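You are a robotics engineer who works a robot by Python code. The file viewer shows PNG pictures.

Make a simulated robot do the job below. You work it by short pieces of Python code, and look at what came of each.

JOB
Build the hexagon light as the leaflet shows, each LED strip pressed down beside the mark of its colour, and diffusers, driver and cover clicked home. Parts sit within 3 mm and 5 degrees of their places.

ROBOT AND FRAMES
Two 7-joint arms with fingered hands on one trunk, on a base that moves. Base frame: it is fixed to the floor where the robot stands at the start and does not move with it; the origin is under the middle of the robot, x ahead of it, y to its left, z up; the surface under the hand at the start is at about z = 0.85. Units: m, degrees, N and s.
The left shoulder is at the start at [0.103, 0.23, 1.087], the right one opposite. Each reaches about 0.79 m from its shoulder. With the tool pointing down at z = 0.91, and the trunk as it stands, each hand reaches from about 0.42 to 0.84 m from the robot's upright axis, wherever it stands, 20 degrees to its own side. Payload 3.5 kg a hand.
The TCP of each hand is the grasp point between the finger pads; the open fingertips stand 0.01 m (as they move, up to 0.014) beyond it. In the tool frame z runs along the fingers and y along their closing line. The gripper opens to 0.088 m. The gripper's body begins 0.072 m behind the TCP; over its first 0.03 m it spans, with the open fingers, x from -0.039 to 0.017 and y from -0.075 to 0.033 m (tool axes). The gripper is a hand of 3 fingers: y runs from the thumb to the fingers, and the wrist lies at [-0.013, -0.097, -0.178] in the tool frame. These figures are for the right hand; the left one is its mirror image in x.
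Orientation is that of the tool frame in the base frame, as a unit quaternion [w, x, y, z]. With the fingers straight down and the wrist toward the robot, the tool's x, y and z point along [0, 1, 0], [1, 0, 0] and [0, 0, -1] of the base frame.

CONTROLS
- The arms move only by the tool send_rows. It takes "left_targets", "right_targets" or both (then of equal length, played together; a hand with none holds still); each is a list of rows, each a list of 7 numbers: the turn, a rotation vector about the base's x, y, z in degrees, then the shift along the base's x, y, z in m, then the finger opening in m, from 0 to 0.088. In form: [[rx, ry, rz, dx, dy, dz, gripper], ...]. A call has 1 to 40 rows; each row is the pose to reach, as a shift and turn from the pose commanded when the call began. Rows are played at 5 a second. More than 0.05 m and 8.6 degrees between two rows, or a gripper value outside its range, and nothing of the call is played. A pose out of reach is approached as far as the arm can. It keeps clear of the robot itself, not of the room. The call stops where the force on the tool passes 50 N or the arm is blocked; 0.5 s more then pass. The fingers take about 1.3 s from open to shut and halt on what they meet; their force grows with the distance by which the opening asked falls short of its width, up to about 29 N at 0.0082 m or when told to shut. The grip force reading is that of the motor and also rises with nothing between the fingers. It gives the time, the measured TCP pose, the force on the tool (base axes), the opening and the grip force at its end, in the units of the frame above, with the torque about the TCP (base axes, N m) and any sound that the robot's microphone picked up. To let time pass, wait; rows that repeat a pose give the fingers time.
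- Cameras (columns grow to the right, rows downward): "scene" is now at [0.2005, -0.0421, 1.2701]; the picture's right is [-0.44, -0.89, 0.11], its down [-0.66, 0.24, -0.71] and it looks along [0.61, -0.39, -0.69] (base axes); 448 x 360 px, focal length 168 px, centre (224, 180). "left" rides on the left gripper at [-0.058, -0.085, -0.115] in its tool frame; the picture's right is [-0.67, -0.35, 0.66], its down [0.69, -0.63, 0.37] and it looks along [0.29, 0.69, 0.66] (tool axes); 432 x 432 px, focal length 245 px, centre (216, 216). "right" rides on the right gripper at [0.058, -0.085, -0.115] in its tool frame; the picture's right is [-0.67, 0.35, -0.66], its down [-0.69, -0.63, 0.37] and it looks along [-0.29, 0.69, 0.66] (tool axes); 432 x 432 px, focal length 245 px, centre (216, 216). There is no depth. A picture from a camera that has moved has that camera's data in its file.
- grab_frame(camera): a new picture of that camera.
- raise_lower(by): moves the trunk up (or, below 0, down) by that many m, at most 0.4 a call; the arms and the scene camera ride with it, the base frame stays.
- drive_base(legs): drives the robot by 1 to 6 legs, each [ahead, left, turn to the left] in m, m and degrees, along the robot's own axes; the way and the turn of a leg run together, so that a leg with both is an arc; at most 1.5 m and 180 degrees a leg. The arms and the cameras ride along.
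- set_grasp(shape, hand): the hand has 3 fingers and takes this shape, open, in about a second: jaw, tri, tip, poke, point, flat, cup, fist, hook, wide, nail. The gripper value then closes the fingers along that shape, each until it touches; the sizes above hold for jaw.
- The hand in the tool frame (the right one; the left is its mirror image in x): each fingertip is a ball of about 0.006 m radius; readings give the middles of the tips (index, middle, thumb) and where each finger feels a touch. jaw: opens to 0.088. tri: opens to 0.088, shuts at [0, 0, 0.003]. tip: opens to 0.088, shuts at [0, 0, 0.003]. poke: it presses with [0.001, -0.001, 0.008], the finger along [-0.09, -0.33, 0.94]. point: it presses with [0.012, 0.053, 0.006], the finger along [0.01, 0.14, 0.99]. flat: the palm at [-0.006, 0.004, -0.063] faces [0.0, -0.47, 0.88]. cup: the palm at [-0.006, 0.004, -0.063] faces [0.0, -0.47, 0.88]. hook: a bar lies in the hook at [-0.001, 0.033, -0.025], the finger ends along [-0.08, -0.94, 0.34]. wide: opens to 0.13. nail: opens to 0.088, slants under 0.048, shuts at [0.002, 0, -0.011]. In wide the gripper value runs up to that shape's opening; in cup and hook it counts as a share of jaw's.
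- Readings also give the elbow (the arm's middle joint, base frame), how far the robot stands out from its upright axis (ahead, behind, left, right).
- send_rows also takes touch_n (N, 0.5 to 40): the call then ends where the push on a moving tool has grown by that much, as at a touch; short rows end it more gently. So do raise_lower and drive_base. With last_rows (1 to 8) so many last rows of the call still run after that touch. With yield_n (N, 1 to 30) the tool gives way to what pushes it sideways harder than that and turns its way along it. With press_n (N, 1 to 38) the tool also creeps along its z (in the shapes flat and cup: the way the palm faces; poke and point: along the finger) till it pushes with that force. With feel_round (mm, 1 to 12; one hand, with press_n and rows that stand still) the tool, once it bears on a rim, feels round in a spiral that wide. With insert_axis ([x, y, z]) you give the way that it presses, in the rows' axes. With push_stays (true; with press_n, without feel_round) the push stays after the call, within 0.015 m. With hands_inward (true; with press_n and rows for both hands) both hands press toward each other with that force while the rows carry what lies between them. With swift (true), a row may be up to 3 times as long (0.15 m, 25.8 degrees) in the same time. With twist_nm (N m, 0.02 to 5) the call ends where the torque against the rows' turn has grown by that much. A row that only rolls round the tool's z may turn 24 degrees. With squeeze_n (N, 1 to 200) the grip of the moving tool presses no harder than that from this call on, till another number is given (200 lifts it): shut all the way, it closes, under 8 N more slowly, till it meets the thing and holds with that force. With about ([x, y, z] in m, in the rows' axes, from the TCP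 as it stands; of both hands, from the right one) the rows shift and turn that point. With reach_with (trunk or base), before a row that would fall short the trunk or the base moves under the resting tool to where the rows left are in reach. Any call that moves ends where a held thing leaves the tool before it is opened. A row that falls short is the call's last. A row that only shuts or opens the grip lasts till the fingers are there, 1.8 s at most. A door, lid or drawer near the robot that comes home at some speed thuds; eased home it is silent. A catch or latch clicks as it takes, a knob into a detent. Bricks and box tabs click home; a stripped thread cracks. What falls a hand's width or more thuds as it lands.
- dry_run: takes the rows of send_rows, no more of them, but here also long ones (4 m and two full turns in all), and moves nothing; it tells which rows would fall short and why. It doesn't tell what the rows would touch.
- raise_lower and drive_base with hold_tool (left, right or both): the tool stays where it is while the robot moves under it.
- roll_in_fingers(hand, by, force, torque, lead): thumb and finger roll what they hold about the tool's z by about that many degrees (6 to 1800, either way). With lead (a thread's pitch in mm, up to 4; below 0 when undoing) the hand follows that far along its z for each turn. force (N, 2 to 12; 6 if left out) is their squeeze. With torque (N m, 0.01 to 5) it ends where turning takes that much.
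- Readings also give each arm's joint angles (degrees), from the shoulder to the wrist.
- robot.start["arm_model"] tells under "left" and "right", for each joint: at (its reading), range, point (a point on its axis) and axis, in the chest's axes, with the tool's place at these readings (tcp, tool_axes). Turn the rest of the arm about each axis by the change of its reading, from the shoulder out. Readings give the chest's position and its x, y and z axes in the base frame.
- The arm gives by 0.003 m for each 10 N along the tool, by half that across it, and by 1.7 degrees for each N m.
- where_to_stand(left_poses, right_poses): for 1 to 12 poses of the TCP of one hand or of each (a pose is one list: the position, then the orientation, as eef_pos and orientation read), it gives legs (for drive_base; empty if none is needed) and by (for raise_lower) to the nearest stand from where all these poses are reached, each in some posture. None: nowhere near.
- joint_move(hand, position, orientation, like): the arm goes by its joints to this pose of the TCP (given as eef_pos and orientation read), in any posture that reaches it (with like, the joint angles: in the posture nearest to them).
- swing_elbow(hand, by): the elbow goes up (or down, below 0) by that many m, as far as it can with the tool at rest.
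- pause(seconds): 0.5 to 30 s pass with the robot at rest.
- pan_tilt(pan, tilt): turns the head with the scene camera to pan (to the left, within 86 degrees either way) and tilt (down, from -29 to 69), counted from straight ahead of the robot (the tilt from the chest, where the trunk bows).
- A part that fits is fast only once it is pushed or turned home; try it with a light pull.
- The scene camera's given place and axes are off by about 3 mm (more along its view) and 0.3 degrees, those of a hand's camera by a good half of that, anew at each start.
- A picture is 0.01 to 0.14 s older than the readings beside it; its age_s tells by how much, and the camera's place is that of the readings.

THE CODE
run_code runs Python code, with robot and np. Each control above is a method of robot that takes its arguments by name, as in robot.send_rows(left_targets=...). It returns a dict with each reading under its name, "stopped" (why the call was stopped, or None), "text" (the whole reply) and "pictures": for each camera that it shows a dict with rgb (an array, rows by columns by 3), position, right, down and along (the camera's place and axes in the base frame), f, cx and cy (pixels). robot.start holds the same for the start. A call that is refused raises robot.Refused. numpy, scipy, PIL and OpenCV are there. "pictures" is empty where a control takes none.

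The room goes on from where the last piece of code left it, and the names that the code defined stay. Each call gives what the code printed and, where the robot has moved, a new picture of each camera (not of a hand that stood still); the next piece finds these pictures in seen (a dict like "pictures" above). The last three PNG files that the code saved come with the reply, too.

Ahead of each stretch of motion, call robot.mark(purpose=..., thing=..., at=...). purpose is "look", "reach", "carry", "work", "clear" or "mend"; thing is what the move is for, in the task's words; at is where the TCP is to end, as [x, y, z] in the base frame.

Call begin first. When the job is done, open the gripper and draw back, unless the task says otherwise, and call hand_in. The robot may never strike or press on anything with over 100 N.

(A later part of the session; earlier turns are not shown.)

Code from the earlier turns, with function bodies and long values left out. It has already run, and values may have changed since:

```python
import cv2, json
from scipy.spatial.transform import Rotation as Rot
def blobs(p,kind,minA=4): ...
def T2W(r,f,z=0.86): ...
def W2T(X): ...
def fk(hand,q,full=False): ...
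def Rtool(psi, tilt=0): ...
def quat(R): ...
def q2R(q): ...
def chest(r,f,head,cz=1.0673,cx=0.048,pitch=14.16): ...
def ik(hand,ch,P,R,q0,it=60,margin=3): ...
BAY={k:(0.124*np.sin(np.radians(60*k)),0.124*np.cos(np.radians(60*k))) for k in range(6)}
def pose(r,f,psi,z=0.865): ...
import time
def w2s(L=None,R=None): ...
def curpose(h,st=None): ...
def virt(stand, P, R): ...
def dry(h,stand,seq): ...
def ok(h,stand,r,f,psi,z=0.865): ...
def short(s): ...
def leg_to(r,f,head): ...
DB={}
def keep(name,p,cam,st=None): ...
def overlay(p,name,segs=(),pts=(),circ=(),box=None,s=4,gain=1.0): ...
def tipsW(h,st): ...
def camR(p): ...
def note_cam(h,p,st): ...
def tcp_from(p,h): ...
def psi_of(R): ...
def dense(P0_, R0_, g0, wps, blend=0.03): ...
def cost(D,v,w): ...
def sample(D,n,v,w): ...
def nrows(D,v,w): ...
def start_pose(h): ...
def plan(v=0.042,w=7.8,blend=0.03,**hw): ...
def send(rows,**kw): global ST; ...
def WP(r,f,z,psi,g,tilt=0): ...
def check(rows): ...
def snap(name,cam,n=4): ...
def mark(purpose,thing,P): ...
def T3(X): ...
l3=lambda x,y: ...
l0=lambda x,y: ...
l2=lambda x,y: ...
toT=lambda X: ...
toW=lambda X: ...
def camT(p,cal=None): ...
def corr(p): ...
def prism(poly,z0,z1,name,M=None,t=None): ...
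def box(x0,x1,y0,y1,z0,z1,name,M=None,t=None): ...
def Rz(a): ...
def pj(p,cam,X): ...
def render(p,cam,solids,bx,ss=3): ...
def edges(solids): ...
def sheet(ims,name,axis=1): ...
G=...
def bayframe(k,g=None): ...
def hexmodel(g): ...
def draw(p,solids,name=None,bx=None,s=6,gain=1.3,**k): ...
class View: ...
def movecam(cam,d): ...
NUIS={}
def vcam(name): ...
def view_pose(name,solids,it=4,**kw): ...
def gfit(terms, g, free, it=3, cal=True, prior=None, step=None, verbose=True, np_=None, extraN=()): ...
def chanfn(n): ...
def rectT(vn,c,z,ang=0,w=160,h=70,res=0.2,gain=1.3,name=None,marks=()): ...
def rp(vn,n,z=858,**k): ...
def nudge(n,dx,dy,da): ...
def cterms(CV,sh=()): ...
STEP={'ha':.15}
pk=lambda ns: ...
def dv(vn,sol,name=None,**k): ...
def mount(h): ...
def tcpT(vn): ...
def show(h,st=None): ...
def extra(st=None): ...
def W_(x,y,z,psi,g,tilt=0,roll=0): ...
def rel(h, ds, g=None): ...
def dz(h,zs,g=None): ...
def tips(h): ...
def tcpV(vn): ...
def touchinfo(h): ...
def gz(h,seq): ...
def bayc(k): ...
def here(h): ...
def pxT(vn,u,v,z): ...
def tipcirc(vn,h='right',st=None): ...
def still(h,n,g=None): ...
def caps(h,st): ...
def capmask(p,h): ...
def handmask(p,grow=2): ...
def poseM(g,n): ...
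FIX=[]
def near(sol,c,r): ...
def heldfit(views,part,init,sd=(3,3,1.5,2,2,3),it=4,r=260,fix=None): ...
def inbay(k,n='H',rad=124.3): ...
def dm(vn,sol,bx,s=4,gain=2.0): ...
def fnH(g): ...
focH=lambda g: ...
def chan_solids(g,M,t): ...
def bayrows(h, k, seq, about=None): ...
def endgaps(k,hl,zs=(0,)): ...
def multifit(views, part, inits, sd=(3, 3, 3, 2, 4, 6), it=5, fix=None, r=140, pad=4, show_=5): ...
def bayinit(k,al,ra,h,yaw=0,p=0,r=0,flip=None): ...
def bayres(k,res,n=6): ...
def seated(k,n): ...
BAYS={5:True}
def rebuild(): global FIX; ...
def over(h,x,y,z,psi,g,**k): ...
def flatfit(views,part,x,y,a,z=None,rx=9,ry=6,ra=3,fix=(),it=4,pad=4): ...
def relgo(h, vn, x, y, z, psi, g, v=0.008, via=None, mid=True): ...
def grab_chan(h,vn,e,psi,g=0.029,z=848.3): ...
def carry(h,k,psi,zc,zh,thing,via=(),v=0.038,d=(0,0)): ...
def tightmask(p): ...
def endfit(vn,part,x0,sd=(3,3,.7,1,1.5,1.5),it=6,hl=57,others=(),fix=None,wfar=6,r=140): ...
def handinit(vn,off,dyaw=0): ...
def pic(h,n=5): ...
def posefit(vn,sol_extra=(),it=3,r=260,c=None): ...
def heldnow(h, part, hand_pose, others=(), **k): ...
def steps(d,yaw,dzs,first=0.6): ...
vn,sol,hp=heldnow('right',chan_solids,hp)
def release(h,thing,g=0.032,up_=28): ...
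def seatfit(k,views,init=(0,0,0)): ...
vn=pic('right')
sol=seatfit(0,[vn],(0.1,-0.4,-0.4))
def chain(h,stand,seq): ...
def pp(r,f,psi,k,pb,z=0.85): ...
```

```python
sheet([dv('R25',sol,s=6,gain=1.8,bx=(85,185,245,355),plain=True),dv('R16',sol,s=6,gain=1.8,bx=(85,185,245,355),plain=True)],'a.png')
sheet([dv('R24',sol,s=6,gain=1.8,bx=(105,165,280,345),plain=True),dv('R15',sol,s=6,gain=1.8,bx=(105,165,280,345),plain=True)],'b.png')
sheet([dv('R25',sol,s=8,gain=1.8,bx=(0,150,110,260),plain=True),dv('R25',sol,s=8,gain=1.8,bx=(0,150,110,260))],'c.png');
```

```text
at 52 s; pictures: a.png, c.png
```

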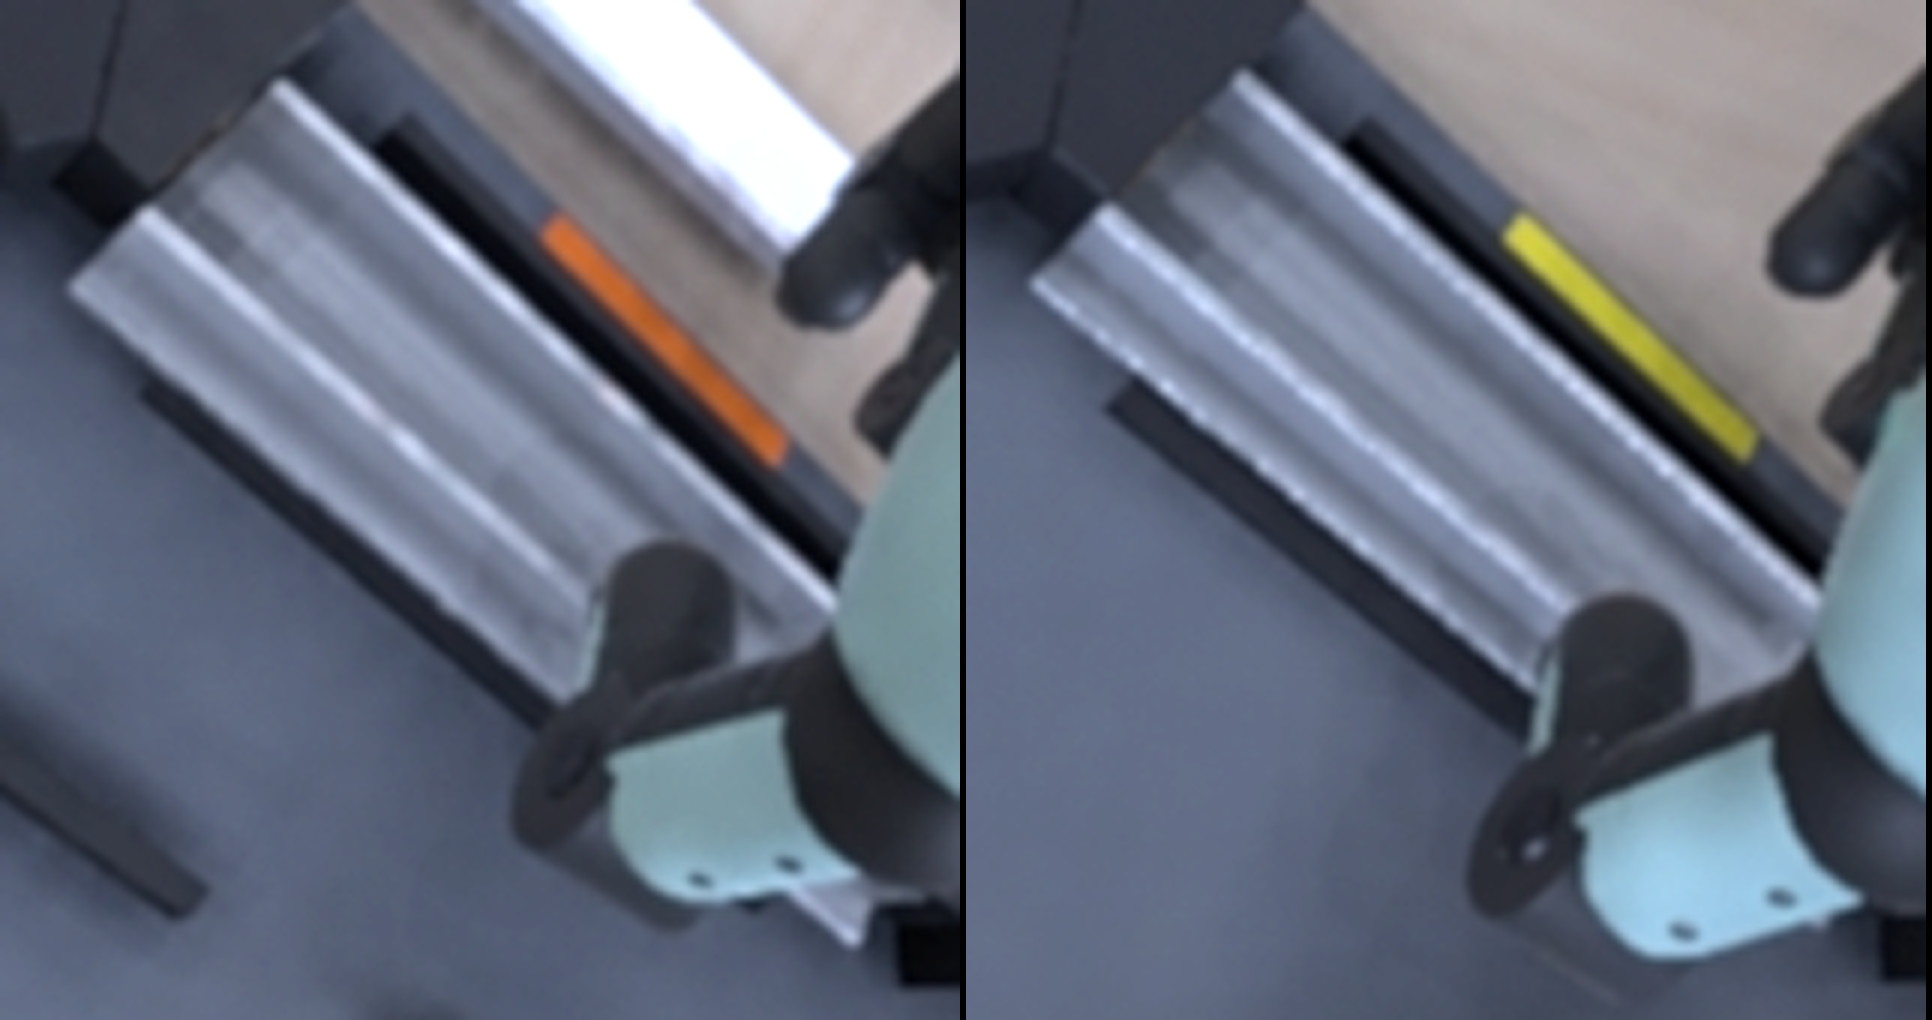

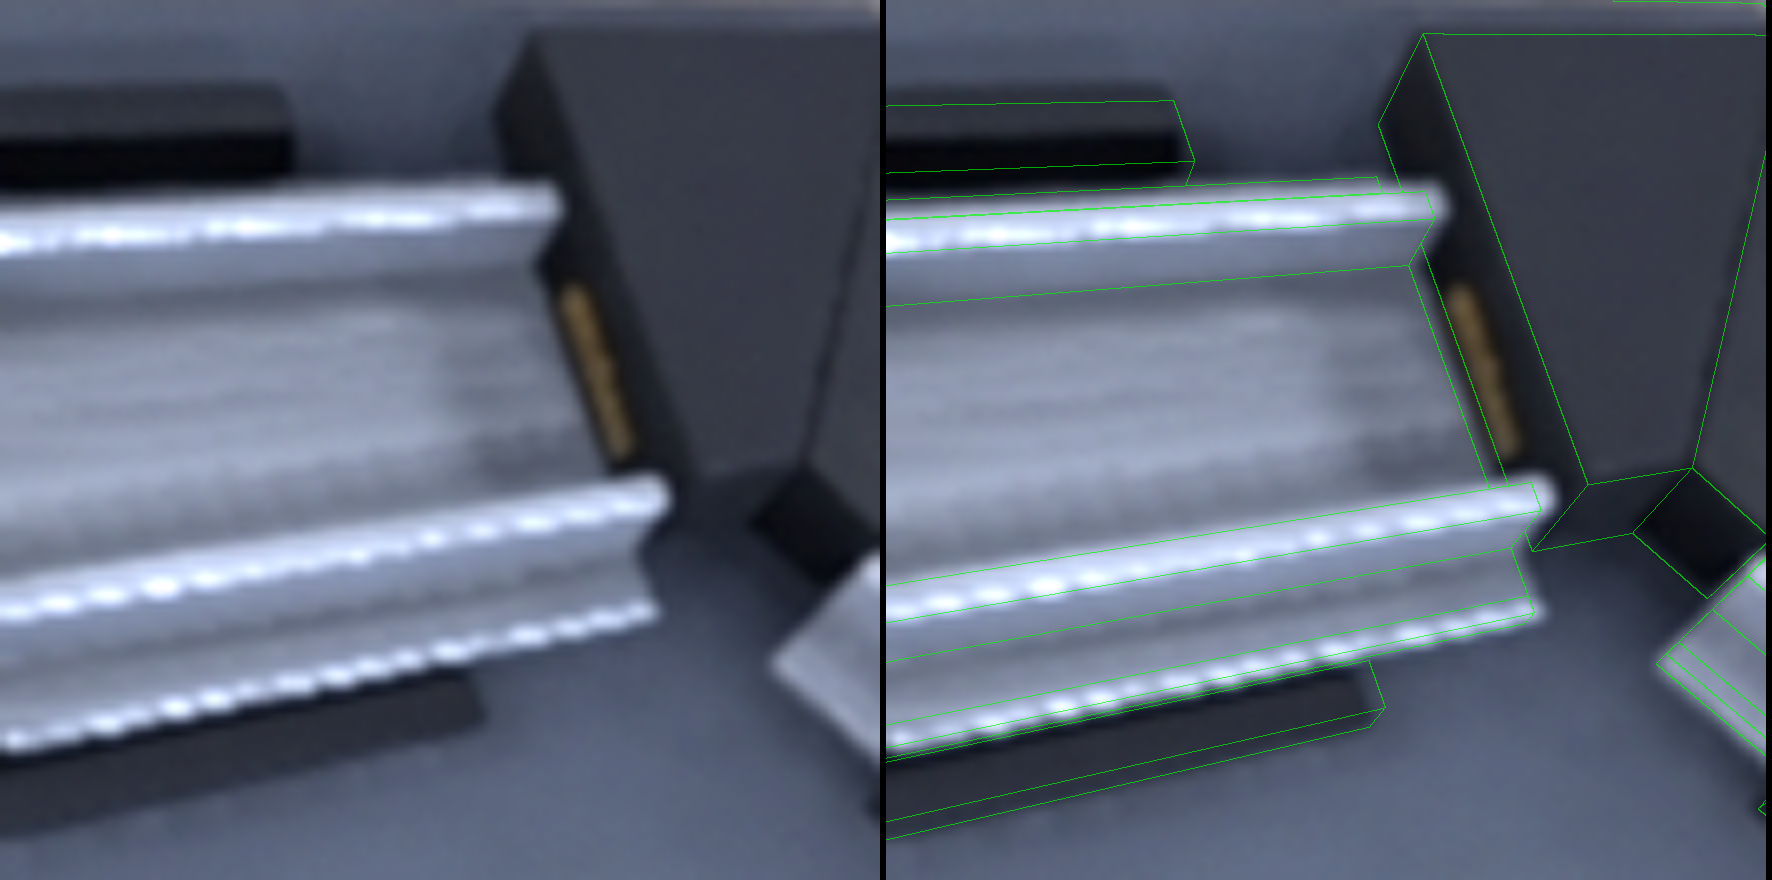

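```python
G['roh']=G['rh']+1; G['mh']=0.3
_hex=hexmodel
def hexmodel(g):
    S_=_hex(g)
    for i,s in enumerate(S_):
        if s['name'][:2]=='ro':
            M,t=bayframe(int(s['name'][2]),g); S_[i]=box(-g['rl'],g['rl'],g['ro0'],g['ro1'],0,g['roh'],s['name'],M,t)
        if s['name'][:4]=='mark':
            M,t=bayframe(int(s['name'][4]),g); S_[i]=box(-g['ml'],g['ml'],g['m0'],g['m1'],-1,g['mh'],s['name'],M,t)
    return S_
sheet([dv('R11',hexmodel(G),s=5,gain=2.5,bx=(0,90,190,270),plain=True),dv('R11',hexmodel(G),s=5,gain=2.5,bx=(0,90,190,270))],'a.png');
f5=seated(5,'b5')
rs=['ri0','ri1','ro0','ro1','rh','roh','rl','bf','bh','b0','b1','m0','m1','ap']
G['ro0']+=1;G['ro1']+=.3
def chmask(vn,sols):
    p=DB[vn]; lab,_=render(p,vcam(vn),sols,(0,0,432,432),1); return cv2.dilate((lab>0).astype(np.uint8),np.ones((7,7),np.uint8))>0
terms=[(v,hexmodel,rs,dict(pad=3,mask=chmask(v,chanfn('c5')(G)))) for v in ('R7','R8','R9')]+[(v,hexmodel,rs,dict(pad=3)) for v in ('R0','L2','L3')]
terms+=[(v,lambda g:hexmodel(g)+f5(g),rs,dict(pad=3,mask=chmask(v,seated(0,'b0')(G)))) for v in ('R25',)]+[('R16',lambda g:hexmodel(g)+f5(g),rs,dict(pad=3))]
t0=time.time(); gfit(terms,G,rs,it=5,cal=False,step=STEP,verbose=2); print(time.time()-t0)
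sheet([dv('R11',hexmodel(G),s=5,gain=2.5,bx=(0,90,190,270)),dv('R25',hexmodel(G)+f5(G),s=8,gain=1.8,bx=(0,150,110,260))],'b.png');
```

```text
ri0=102.46(0.02) ri1=106.43(0.02) ro0=142.59(0.03) ro1=146.72(0.03) rh=2.86(0.04) roh=5.21(0.03) rl=44.69(0.04) bf=58.07(0.02) bh=12.76(0.04) b0=112.71(0.04) b1=146.91(0.04) m0=148.62(0.03) m1=155.93(0.03) ap=157.42(0.03)
rms ['R7 2.5', 'R8 2.4', 'R9 2.2', 'R0 2.2', 'L2 2.3', 'L3 4.0', 'R25 2.4', 'R16 1.9'] last step 0.22
L2 [-0.96 -0.13 -0.38  0.06  0.07 -0.01]
L3 [ 0.06 -0.06  0.31  0.02  0.03 -0.02]
R0 [ 0.48  1.1   0.27  0.05 -0.02  0.  ]
R16 [-0.03  0.02 -1.21 -0.16 -0.04 -0.1 ]
R25 [-0.05 -0.56 -0.68 -0.04 -0.09 -0.03]
R7 [-0.3  -1.29  0.78 -0.    0.07  0.11]
R8 [ 1.32 -1.3  -1.07 -0.05  0.11  0.04]
R9 [ 0.63 -0.59 -1.2  -0.08 -0.08 -0.07]
195.4210946559906
at 52 s; pictures: a.png, b.png
```

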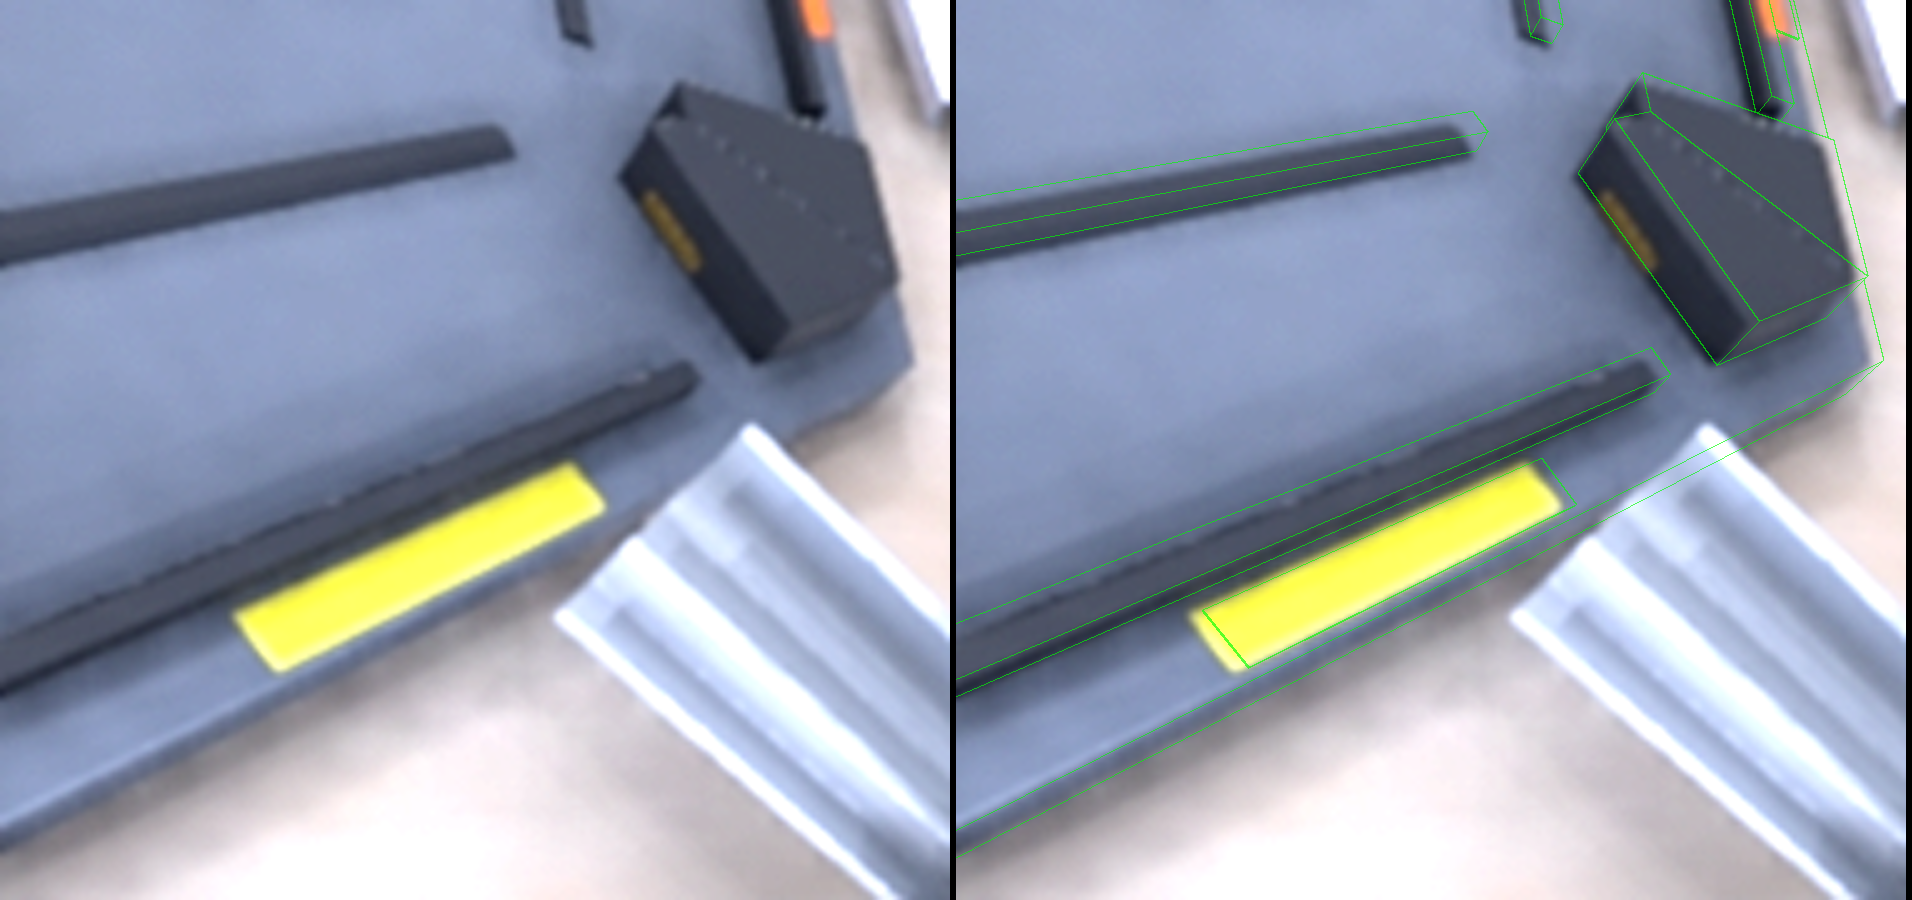

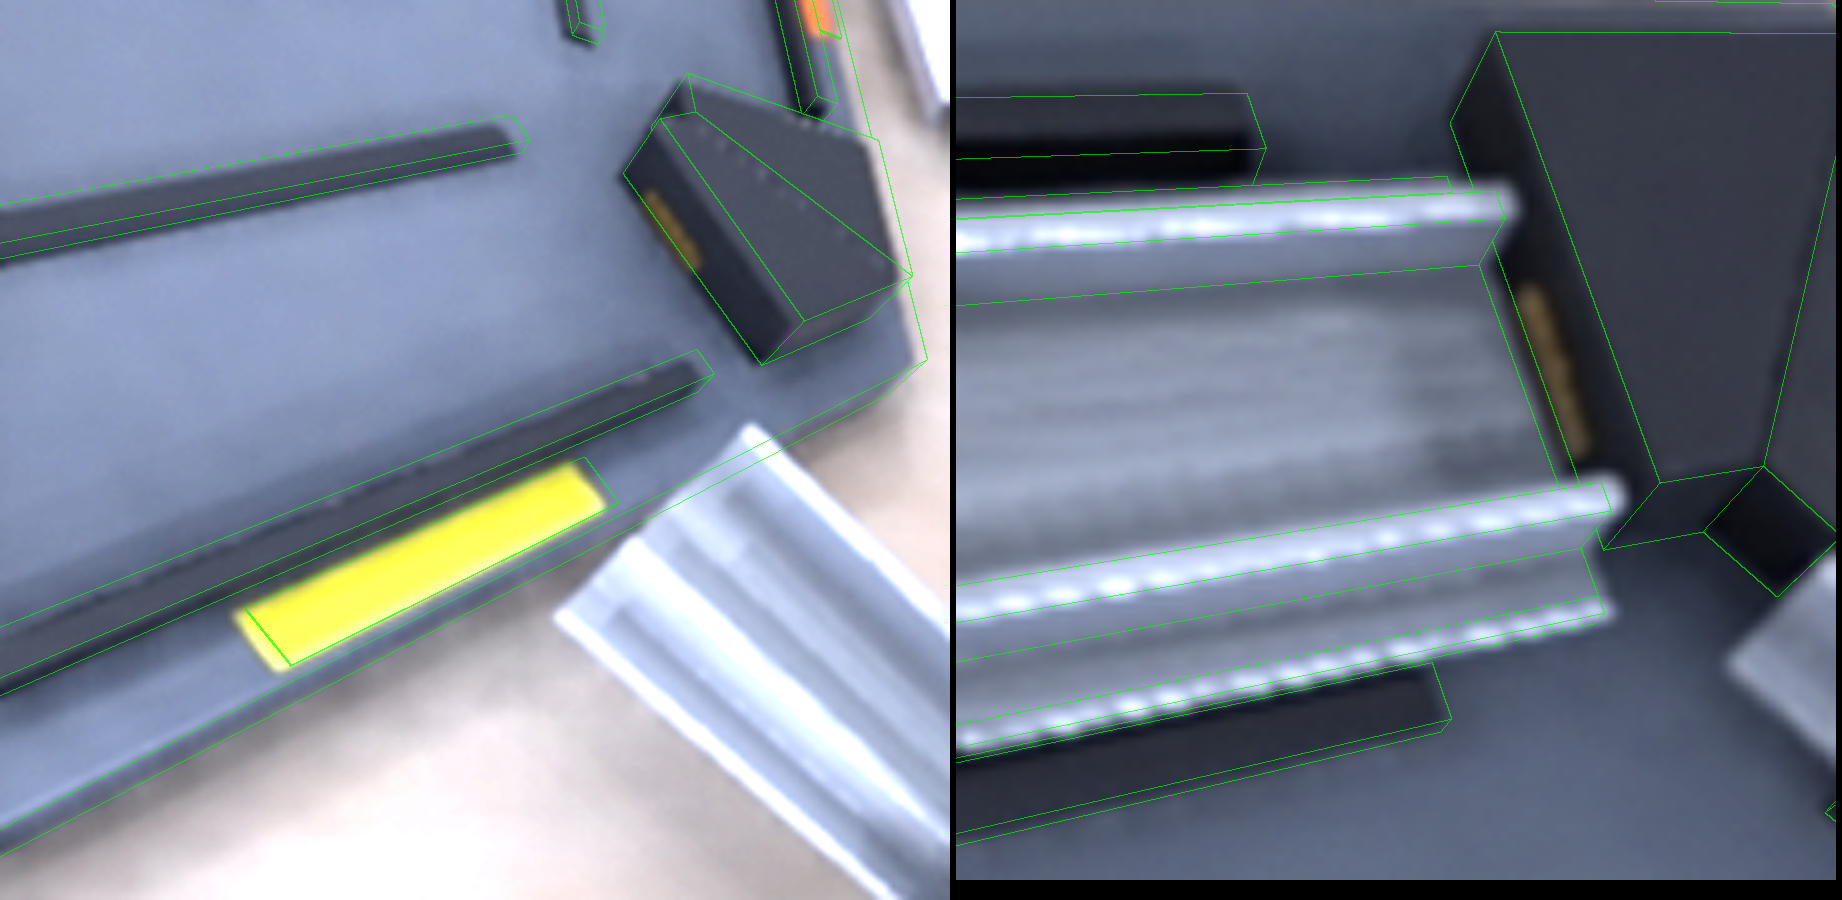

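```python
G.update(rh=2.5,roh=5.6,c_wh=9.7,bf=58.3,bh=13.2); BAYS.pop(0,None); rebuild()
posefit('R25',seated(0,'b0')(G),it=3)
for init in ((0,-2.0,1.3,-0.5,0,-4),(0,-1,0,0,0,0)):
    sol=endfit('R25',chan_solids,bayinit(0,*init),sd=(3,3,1,2,1,3),it=7); inbay(0)
    if init[2]>0: s1=sol
sheet([dv('R25',s1,s=6,gain=1.8,bx=(85,185,245,355)),dv('R25',sol,s=6,gain=1.8,bx=(85,185,245,355))],'a.png'); print(tcpV('R25')[0],bayc(0))
```

```text
in hand [ 0.38 -0.53 26.84] yaw -0.65 last [-0.    0.01 -0.01  0.01  0.   -0.01] sd [0.14 0.13 0.18 0.18 0.26 0.37]
bay 0 along -0.38 radial -2.16 above plate 2.06 yaw 0.25 pitch -0.81 roll -2.23
   in hand [ 0.35 -0.51 26.87] yaw -0.69 last [-0.   -0.01  0.02 -0.   -0.    0.  ] sd [0.15 0.12 0.17 0.18 0.26 0.37]
bay 0 along -0.35 radial -2.14 above plate 2.03 yaw 0.21 pitch -0.85 roll -2.18
[ -1.5034 122.1805 889.5547] [ -1.3411 123.8249 860.6505]
at 52 s; pictures: a.png
```

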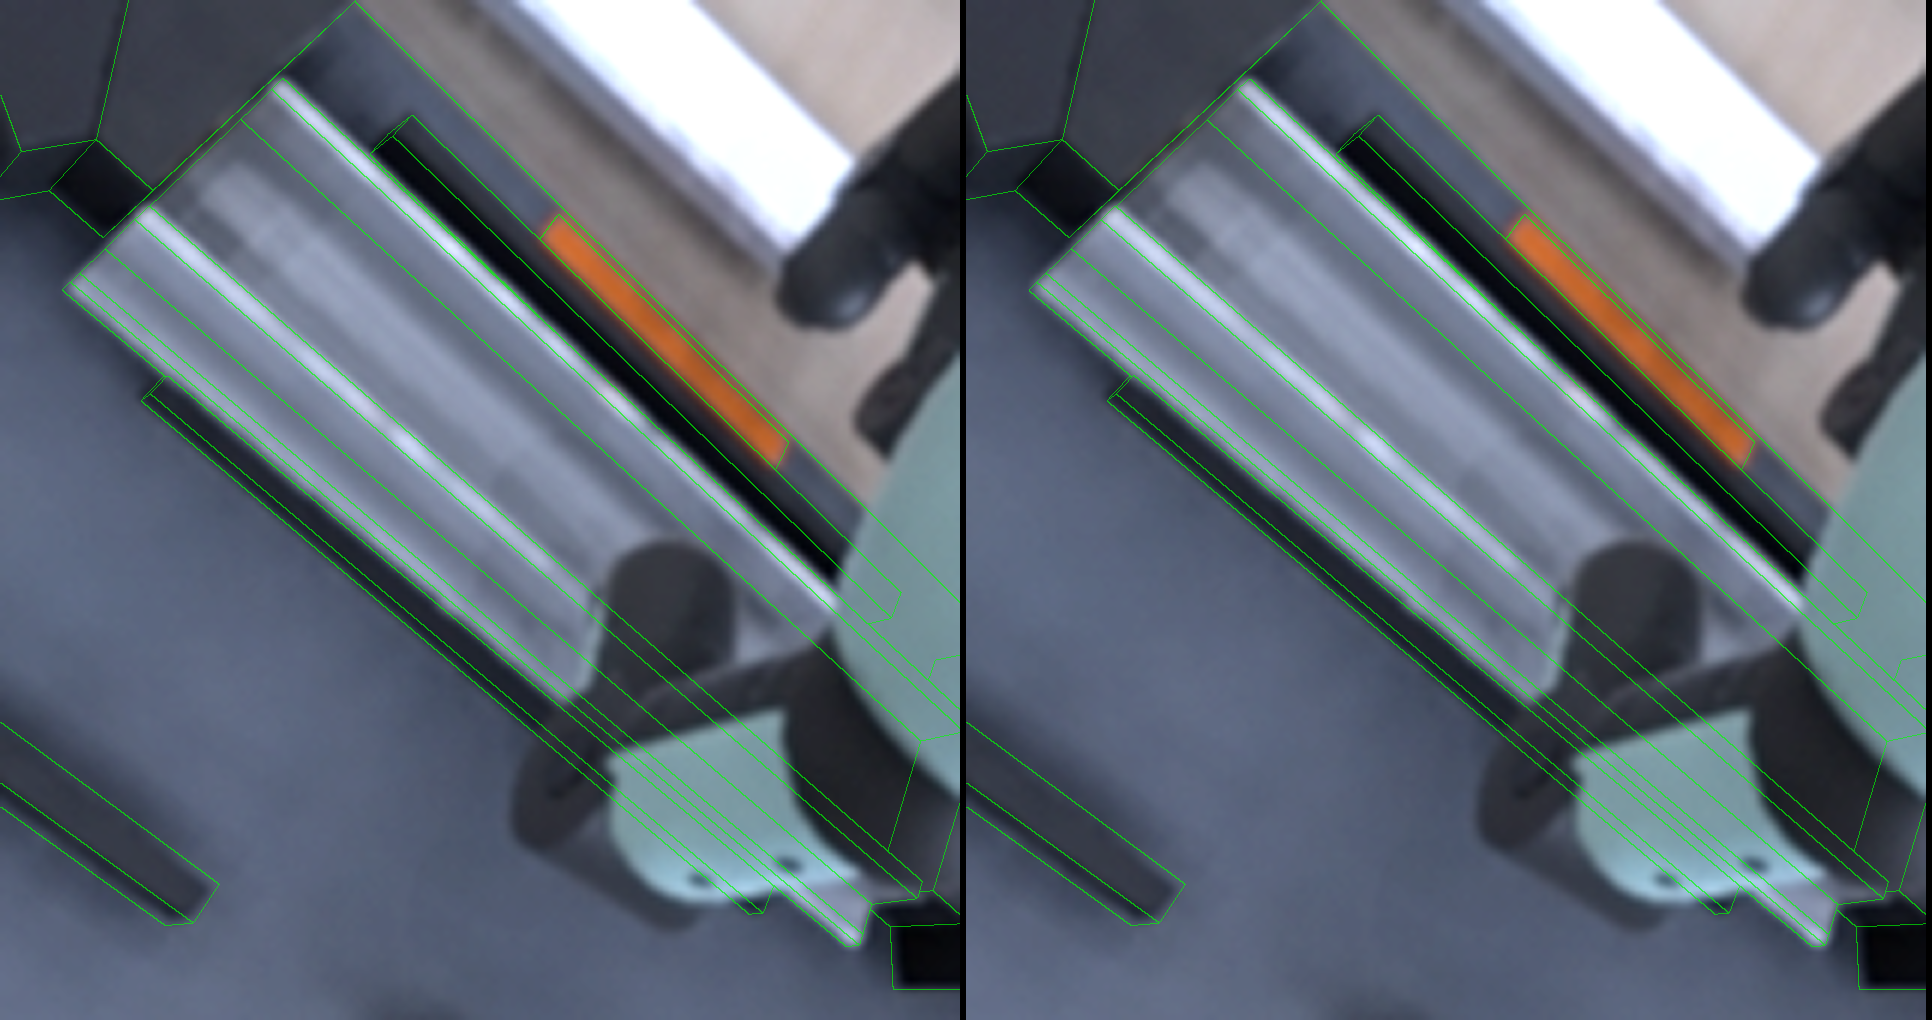

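```python
mark('mend','channel',toW([-1.4,129,864]))
send(bayrows('right',0,[(0,0.5,-8,0),(0,1,-17,0),(0,1.5,-23,0),(0,2.2,-25,0),(0,3.6,-25.3,0),(0,5,-25.5,0),(0,6.2,-25.7,0),(0,7.2,-25.8,0),(0,7.8,-25.8,0)]),touch_n=4)
vn=pic('right'); posefit(vn,seated(0,'b0')(G),it=3)
sol=endfit(vn,chan_solids,bayinit(0,-0.3,0.5,0.2),sd=(3,3,1,2,1,3),it=6); inbay(0)
sheet([dv(vn,sol,s=5,gain=1.8,bx=(85,175,275,355),plain=True),dv(vn,sol,s=5,gain=1.8,bx=(85,175,275,355))],'a.png');
```

```text
right cam [ -1.  130.9 862.8] rd [  0.1 130.5 863.5] psi 0.95 zax [0.41 0.02] w 0.0322 ff 0.1 F [ 0.1 -1.3  0. ] Tq [-0.01  0.03  0.01] q [91, 36, -71, 109, 83, -112, 126] stop None t 54.5
    {'right_touch': [None, None, [0.0016, -0.0178, -0.0113]]}
   in hand [ 1.43 -6.49  2.29] yaw -0.33 last [-0.23  0.01 -0.01 -0.19 -0.38 -0.02] sd [0.31 0.32 0.41 0.34 0.57 0.83]
bay 0 along -1.11 radial -0.18 above plate 0.47 yaw 0.55 pitch -1.19 roll -4.73
at 55 s; pictures: scene, right, a.png
```

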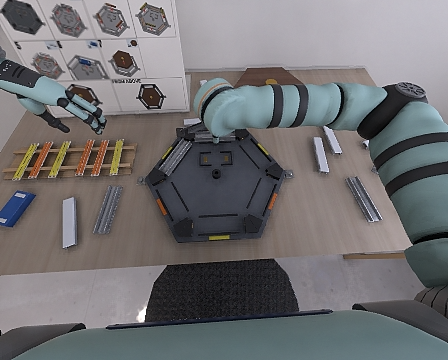

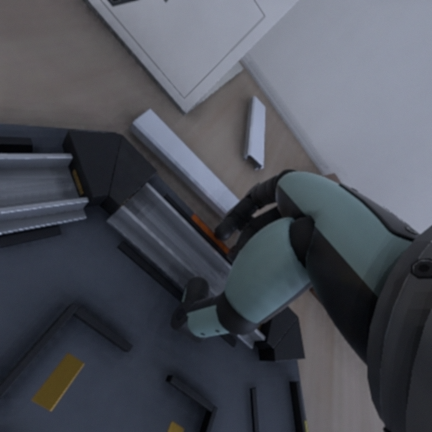

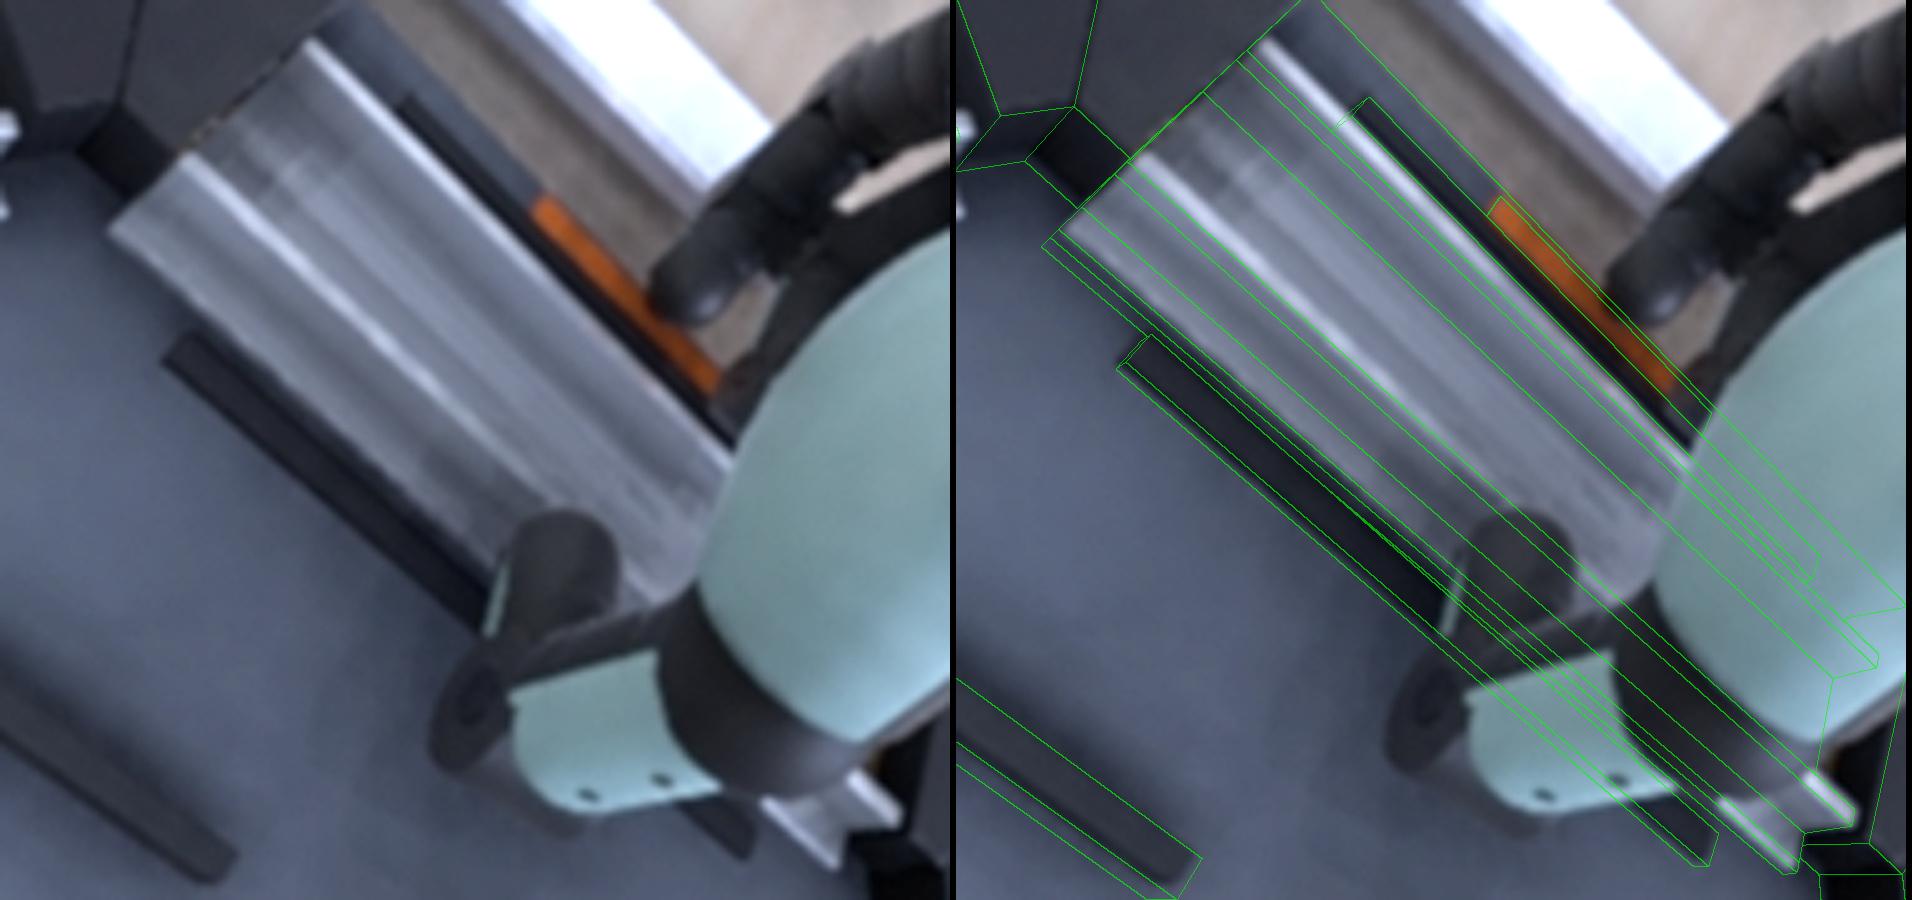

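```python
mark('clear','channel',toW([-1.4,127,895]))
send(bayrows('right',0,[(0,-2,1,0),(0,-3,7,0),(0,-3,18,0),(0,-3,28,0),(0,-3,31,0)]))
vn=pic('right'); posefit(vn,seated(0,'b0')(G),it=3)
sol=endfit(vn,chan_solids,bayinit(0,-0.3,1.3,0.0),sd=(3,3,1,2,1,3),it=6); inbay(0)
dv(vn,sol,'a.png',s=5,gain=1.8,bx=(70,185,260,375))
def chain2(h,stand,seq,park):
    o_='left' if h=='right' else 'right'; rows={}
    cur={k:curpose(k) for k in ('left','right')}
    def row(k,r,f,z,psi):
        P,R=virt(stand,T2W(r,f,z),Rtool(psi)); return [float(x) for x in np.r_[Rot.from_matrix(R@cur[k][1].T).as_rotvec(degrees=True),P-cur[k][0],0.04]]
    rows[h+'_targets']=[row(h,*s) for s in seq]; rows[o_+'_targets']=[row(o_,*park)]*len(seq)
    o=robot.dry_run(**rows); s=o.get(h+' hand would fall short'); s2=o.get(o_+' hand would fall short')
    return (short(s) if s else 'ok')+(' // other: '+short(s2)[:50] if s2 else '')
LP=(-.30,0.0,.97,-70); RP=(.33,0.0,.97,50)
for stand in [(-0.07,-0.50,0),(-0.05,-0.52,0),(-0.10,-0.50,0)]:
    print(stand)
    print(' R c3,c4,c2',chain2('right',stand,pp(.473,-.028,-40,1,-60)+[(.3,.03,.9,-20),(.491,-.123,.9,4),(.491,-.123,.85,4),(.491,-.123,.89,4),(.25,-.03,.89,20),(*BAY[3],.89,0),(*BAY[3],.86,0),(*BAY[3],.89,0),(.2,-.06,.89,60)]+pp(.36,-.078,97,2,60),LP))
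    print(' R df',chain2('right',stand,pp(.29,.05,83,2,60)+pp(.487,.092,15,3,0)+pp(.338,.107,90,5,60),LP))
    print(' L or',chain2('left',stand,pp(-.26,-.07,-94,4,-60)+pp(-.308,.069,-90,4,-60)+pp(-.35,.069,-90,0,0)+pp(-.466,.069,-90,2,-120),RP))
    print(' L ye',chain2('left',stand,pp(-.266,.069,-90,3,0)+pp(-.417,.069,-90,1,-60)+pp(-.503,.069,-90,5,-120)+pp(-.34,-.098,-71,4,-60),RP))
    print(' L drv',chain2('left',stand,[(-.45,0.03,.92,-90),(-.475,-.06,.92,-103),(-.475,-.06,.86,-103),(-.475,-.06,.92,-103),(0,.05,.92,0),(0,.05,.87,0)],RP))
```

```text
right cam [  0.3 128.4 893.4] rd [  0.5 129.2 893.5] psi 0.89 zax [0.24 0.03] w 0.0318 ff 0.0 F [ 0.4 -0.5 -1.2] Tq [ 0.02 -0.01  0.  ] q [95, 37, -68, 111, 88, -115, 127] stop None t 56.0
   in hand [ 1.76 -2.42 32.57] yaw -1.38 last [ 0.01  0.01 -0.   -0.02 -0.01  0.04] sd [0.14 0.11 0.17 0.14 0.24 0.45]
bay 0 along -0.28 radial 1.55 above plate 0.92 yaw -0.46 pitch -0.92 roll 1.97
(-0.07, -0.5, 0)
 R c3,c4,c2 row 12, 13, 14, 15 |joint 4 at its end|0.164|12.0|another posture of the arm reaches the last pose
 R df row 10, 11, 12, 13 |joint 4 at its end|0.131|4.0|another posture of the arm reaches the last pose
 L or ok
 L ye ok
 L drv row 2, 4 |joint 5 at its end|0.017|2.0|the last pose is in reach with the trunk moved by 0.1 m
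(-0.05, -0.52, 0)
 R c3,c4,c2 ok
 R df ok
 L or ok
 L ye ok
 L drv row 2, 4 |joint 5 at its end|0.028|4.0|the last pose is in reach with the trunk moved by -0.1 m
(-0.1, -0.5, 0)
 R c3,c4,c2 row 12, 13, 14, 15, 16, 18 |joint 4 at its end|0.141|11.0|another posture of the arm reaches the last pose
 R df row 10, 11, 12, 13, 14, 15 |joint 4 at its end|0.131|4.0|another posture of the arm reaches the last pose
 L or ok
 L ye ok
 L drv ok
at 56 s; pictures: scene, right, a.png
```

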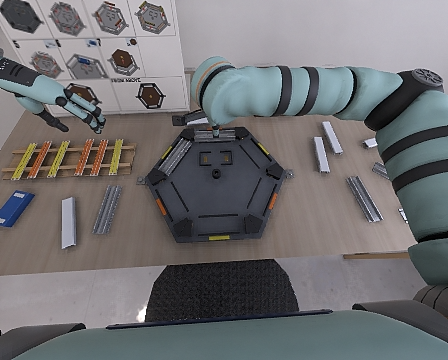

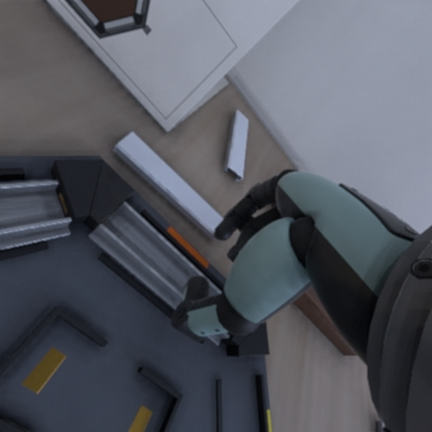

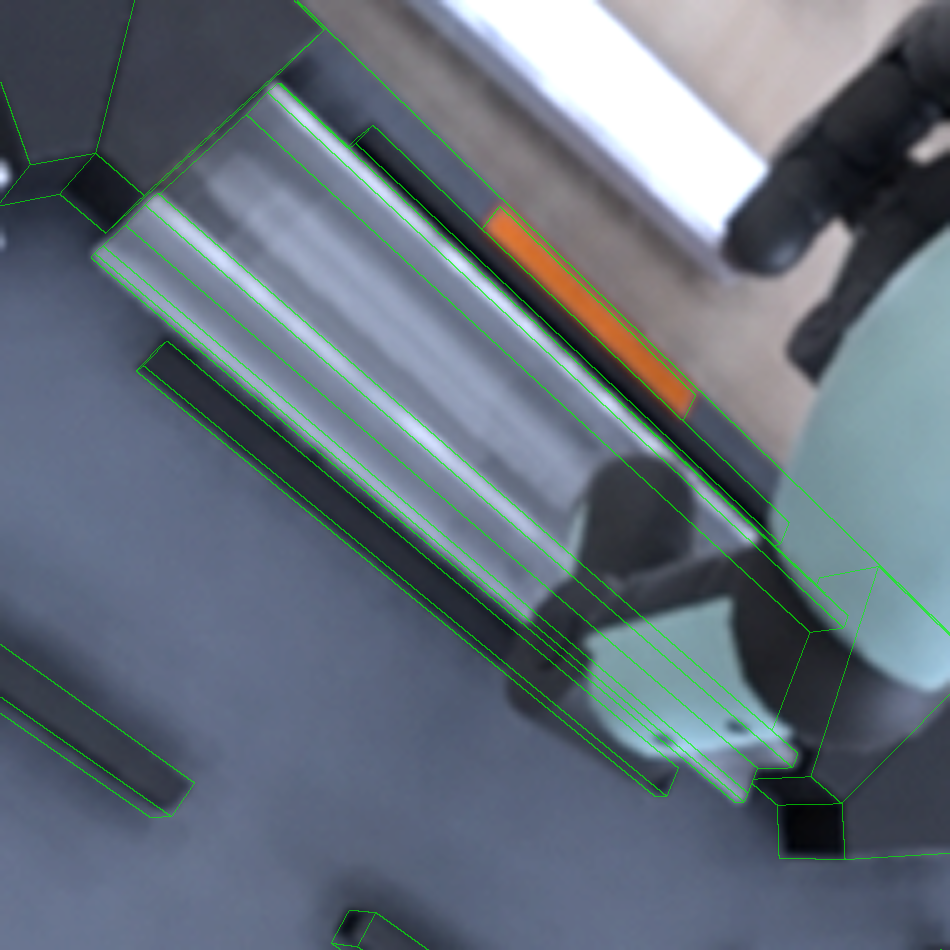

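```python
G.update(b0x=-0.3,b0y=2.0,b0a=-0.3); BAYS[0]=True; rebuild()
lg=leg_to(-0.05,-0.522,0); print(lg)
mark('reach','channel',toW([-50,-7,893]))
ST=robot.drive_base(legs=[lg]); show('right');show('left'); print(W2T(ST['robot x, y, heading']),ST['robot x, y, heading'],ST['stopped'])
vS=pic('scene');vR=pic('right');vL=pic('left'); print(vS,vR,vL)
for v in (vS,vR,vL): posefit(v,c=np.array([0,0,860.]),it=4); print(v,NUIS[v].round(2))
sheet([dv(vR,hexmodel(G)+FIX,s=2,gain=1.6,bx=(0,0,432,432)),dv(vL,hexmodel(G)+FIX+chanfn('c1')(G),s=2,gain=1.6,bx=(0,0,432,432))],'a.png');
```

```text
[-0.13526762824548236, 0.04917637707657367, 0.5]
right cam [-52.7  -9.9 893. ] rd [-51.4  -8.1 892.4] psi 1.27 zax [0.34 0.05] w 0.0318 ff 0.0 F [ 0.1 -0.3 -0.2] Tq [ 0.03  0.03 -0.01] q [94, 37, -68, 110, 88, -115, 127] stop None t 58.0
left cam [-310.6  -91.5  990.2] rd [-311.7  -90.5  990.7] psi -92.34 zax [ 0.17 -0.01] w 0.0515 ff 0.1 F [0.4 0.9 1. ] Tq [-0.02 -0.01  0.01] q [67, 91, -34, 110, 159, -94, -24] stop None t 58.0
[-0.0465 -0.5273] [-0.0028, 0.024, -23.8] None
S28 R29 L30
S28 [-0.02  0.1  -1.04 -0.   -0.   -0.  ]
R29 [ 0.15  0.5  -0.22 -0.05 -0.02 -0.02]
L30 [-1.65 -0.59  0.35 -0.02 -0.03  0.03]
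at 58 s; pictures: scene, right, left, a.png
```

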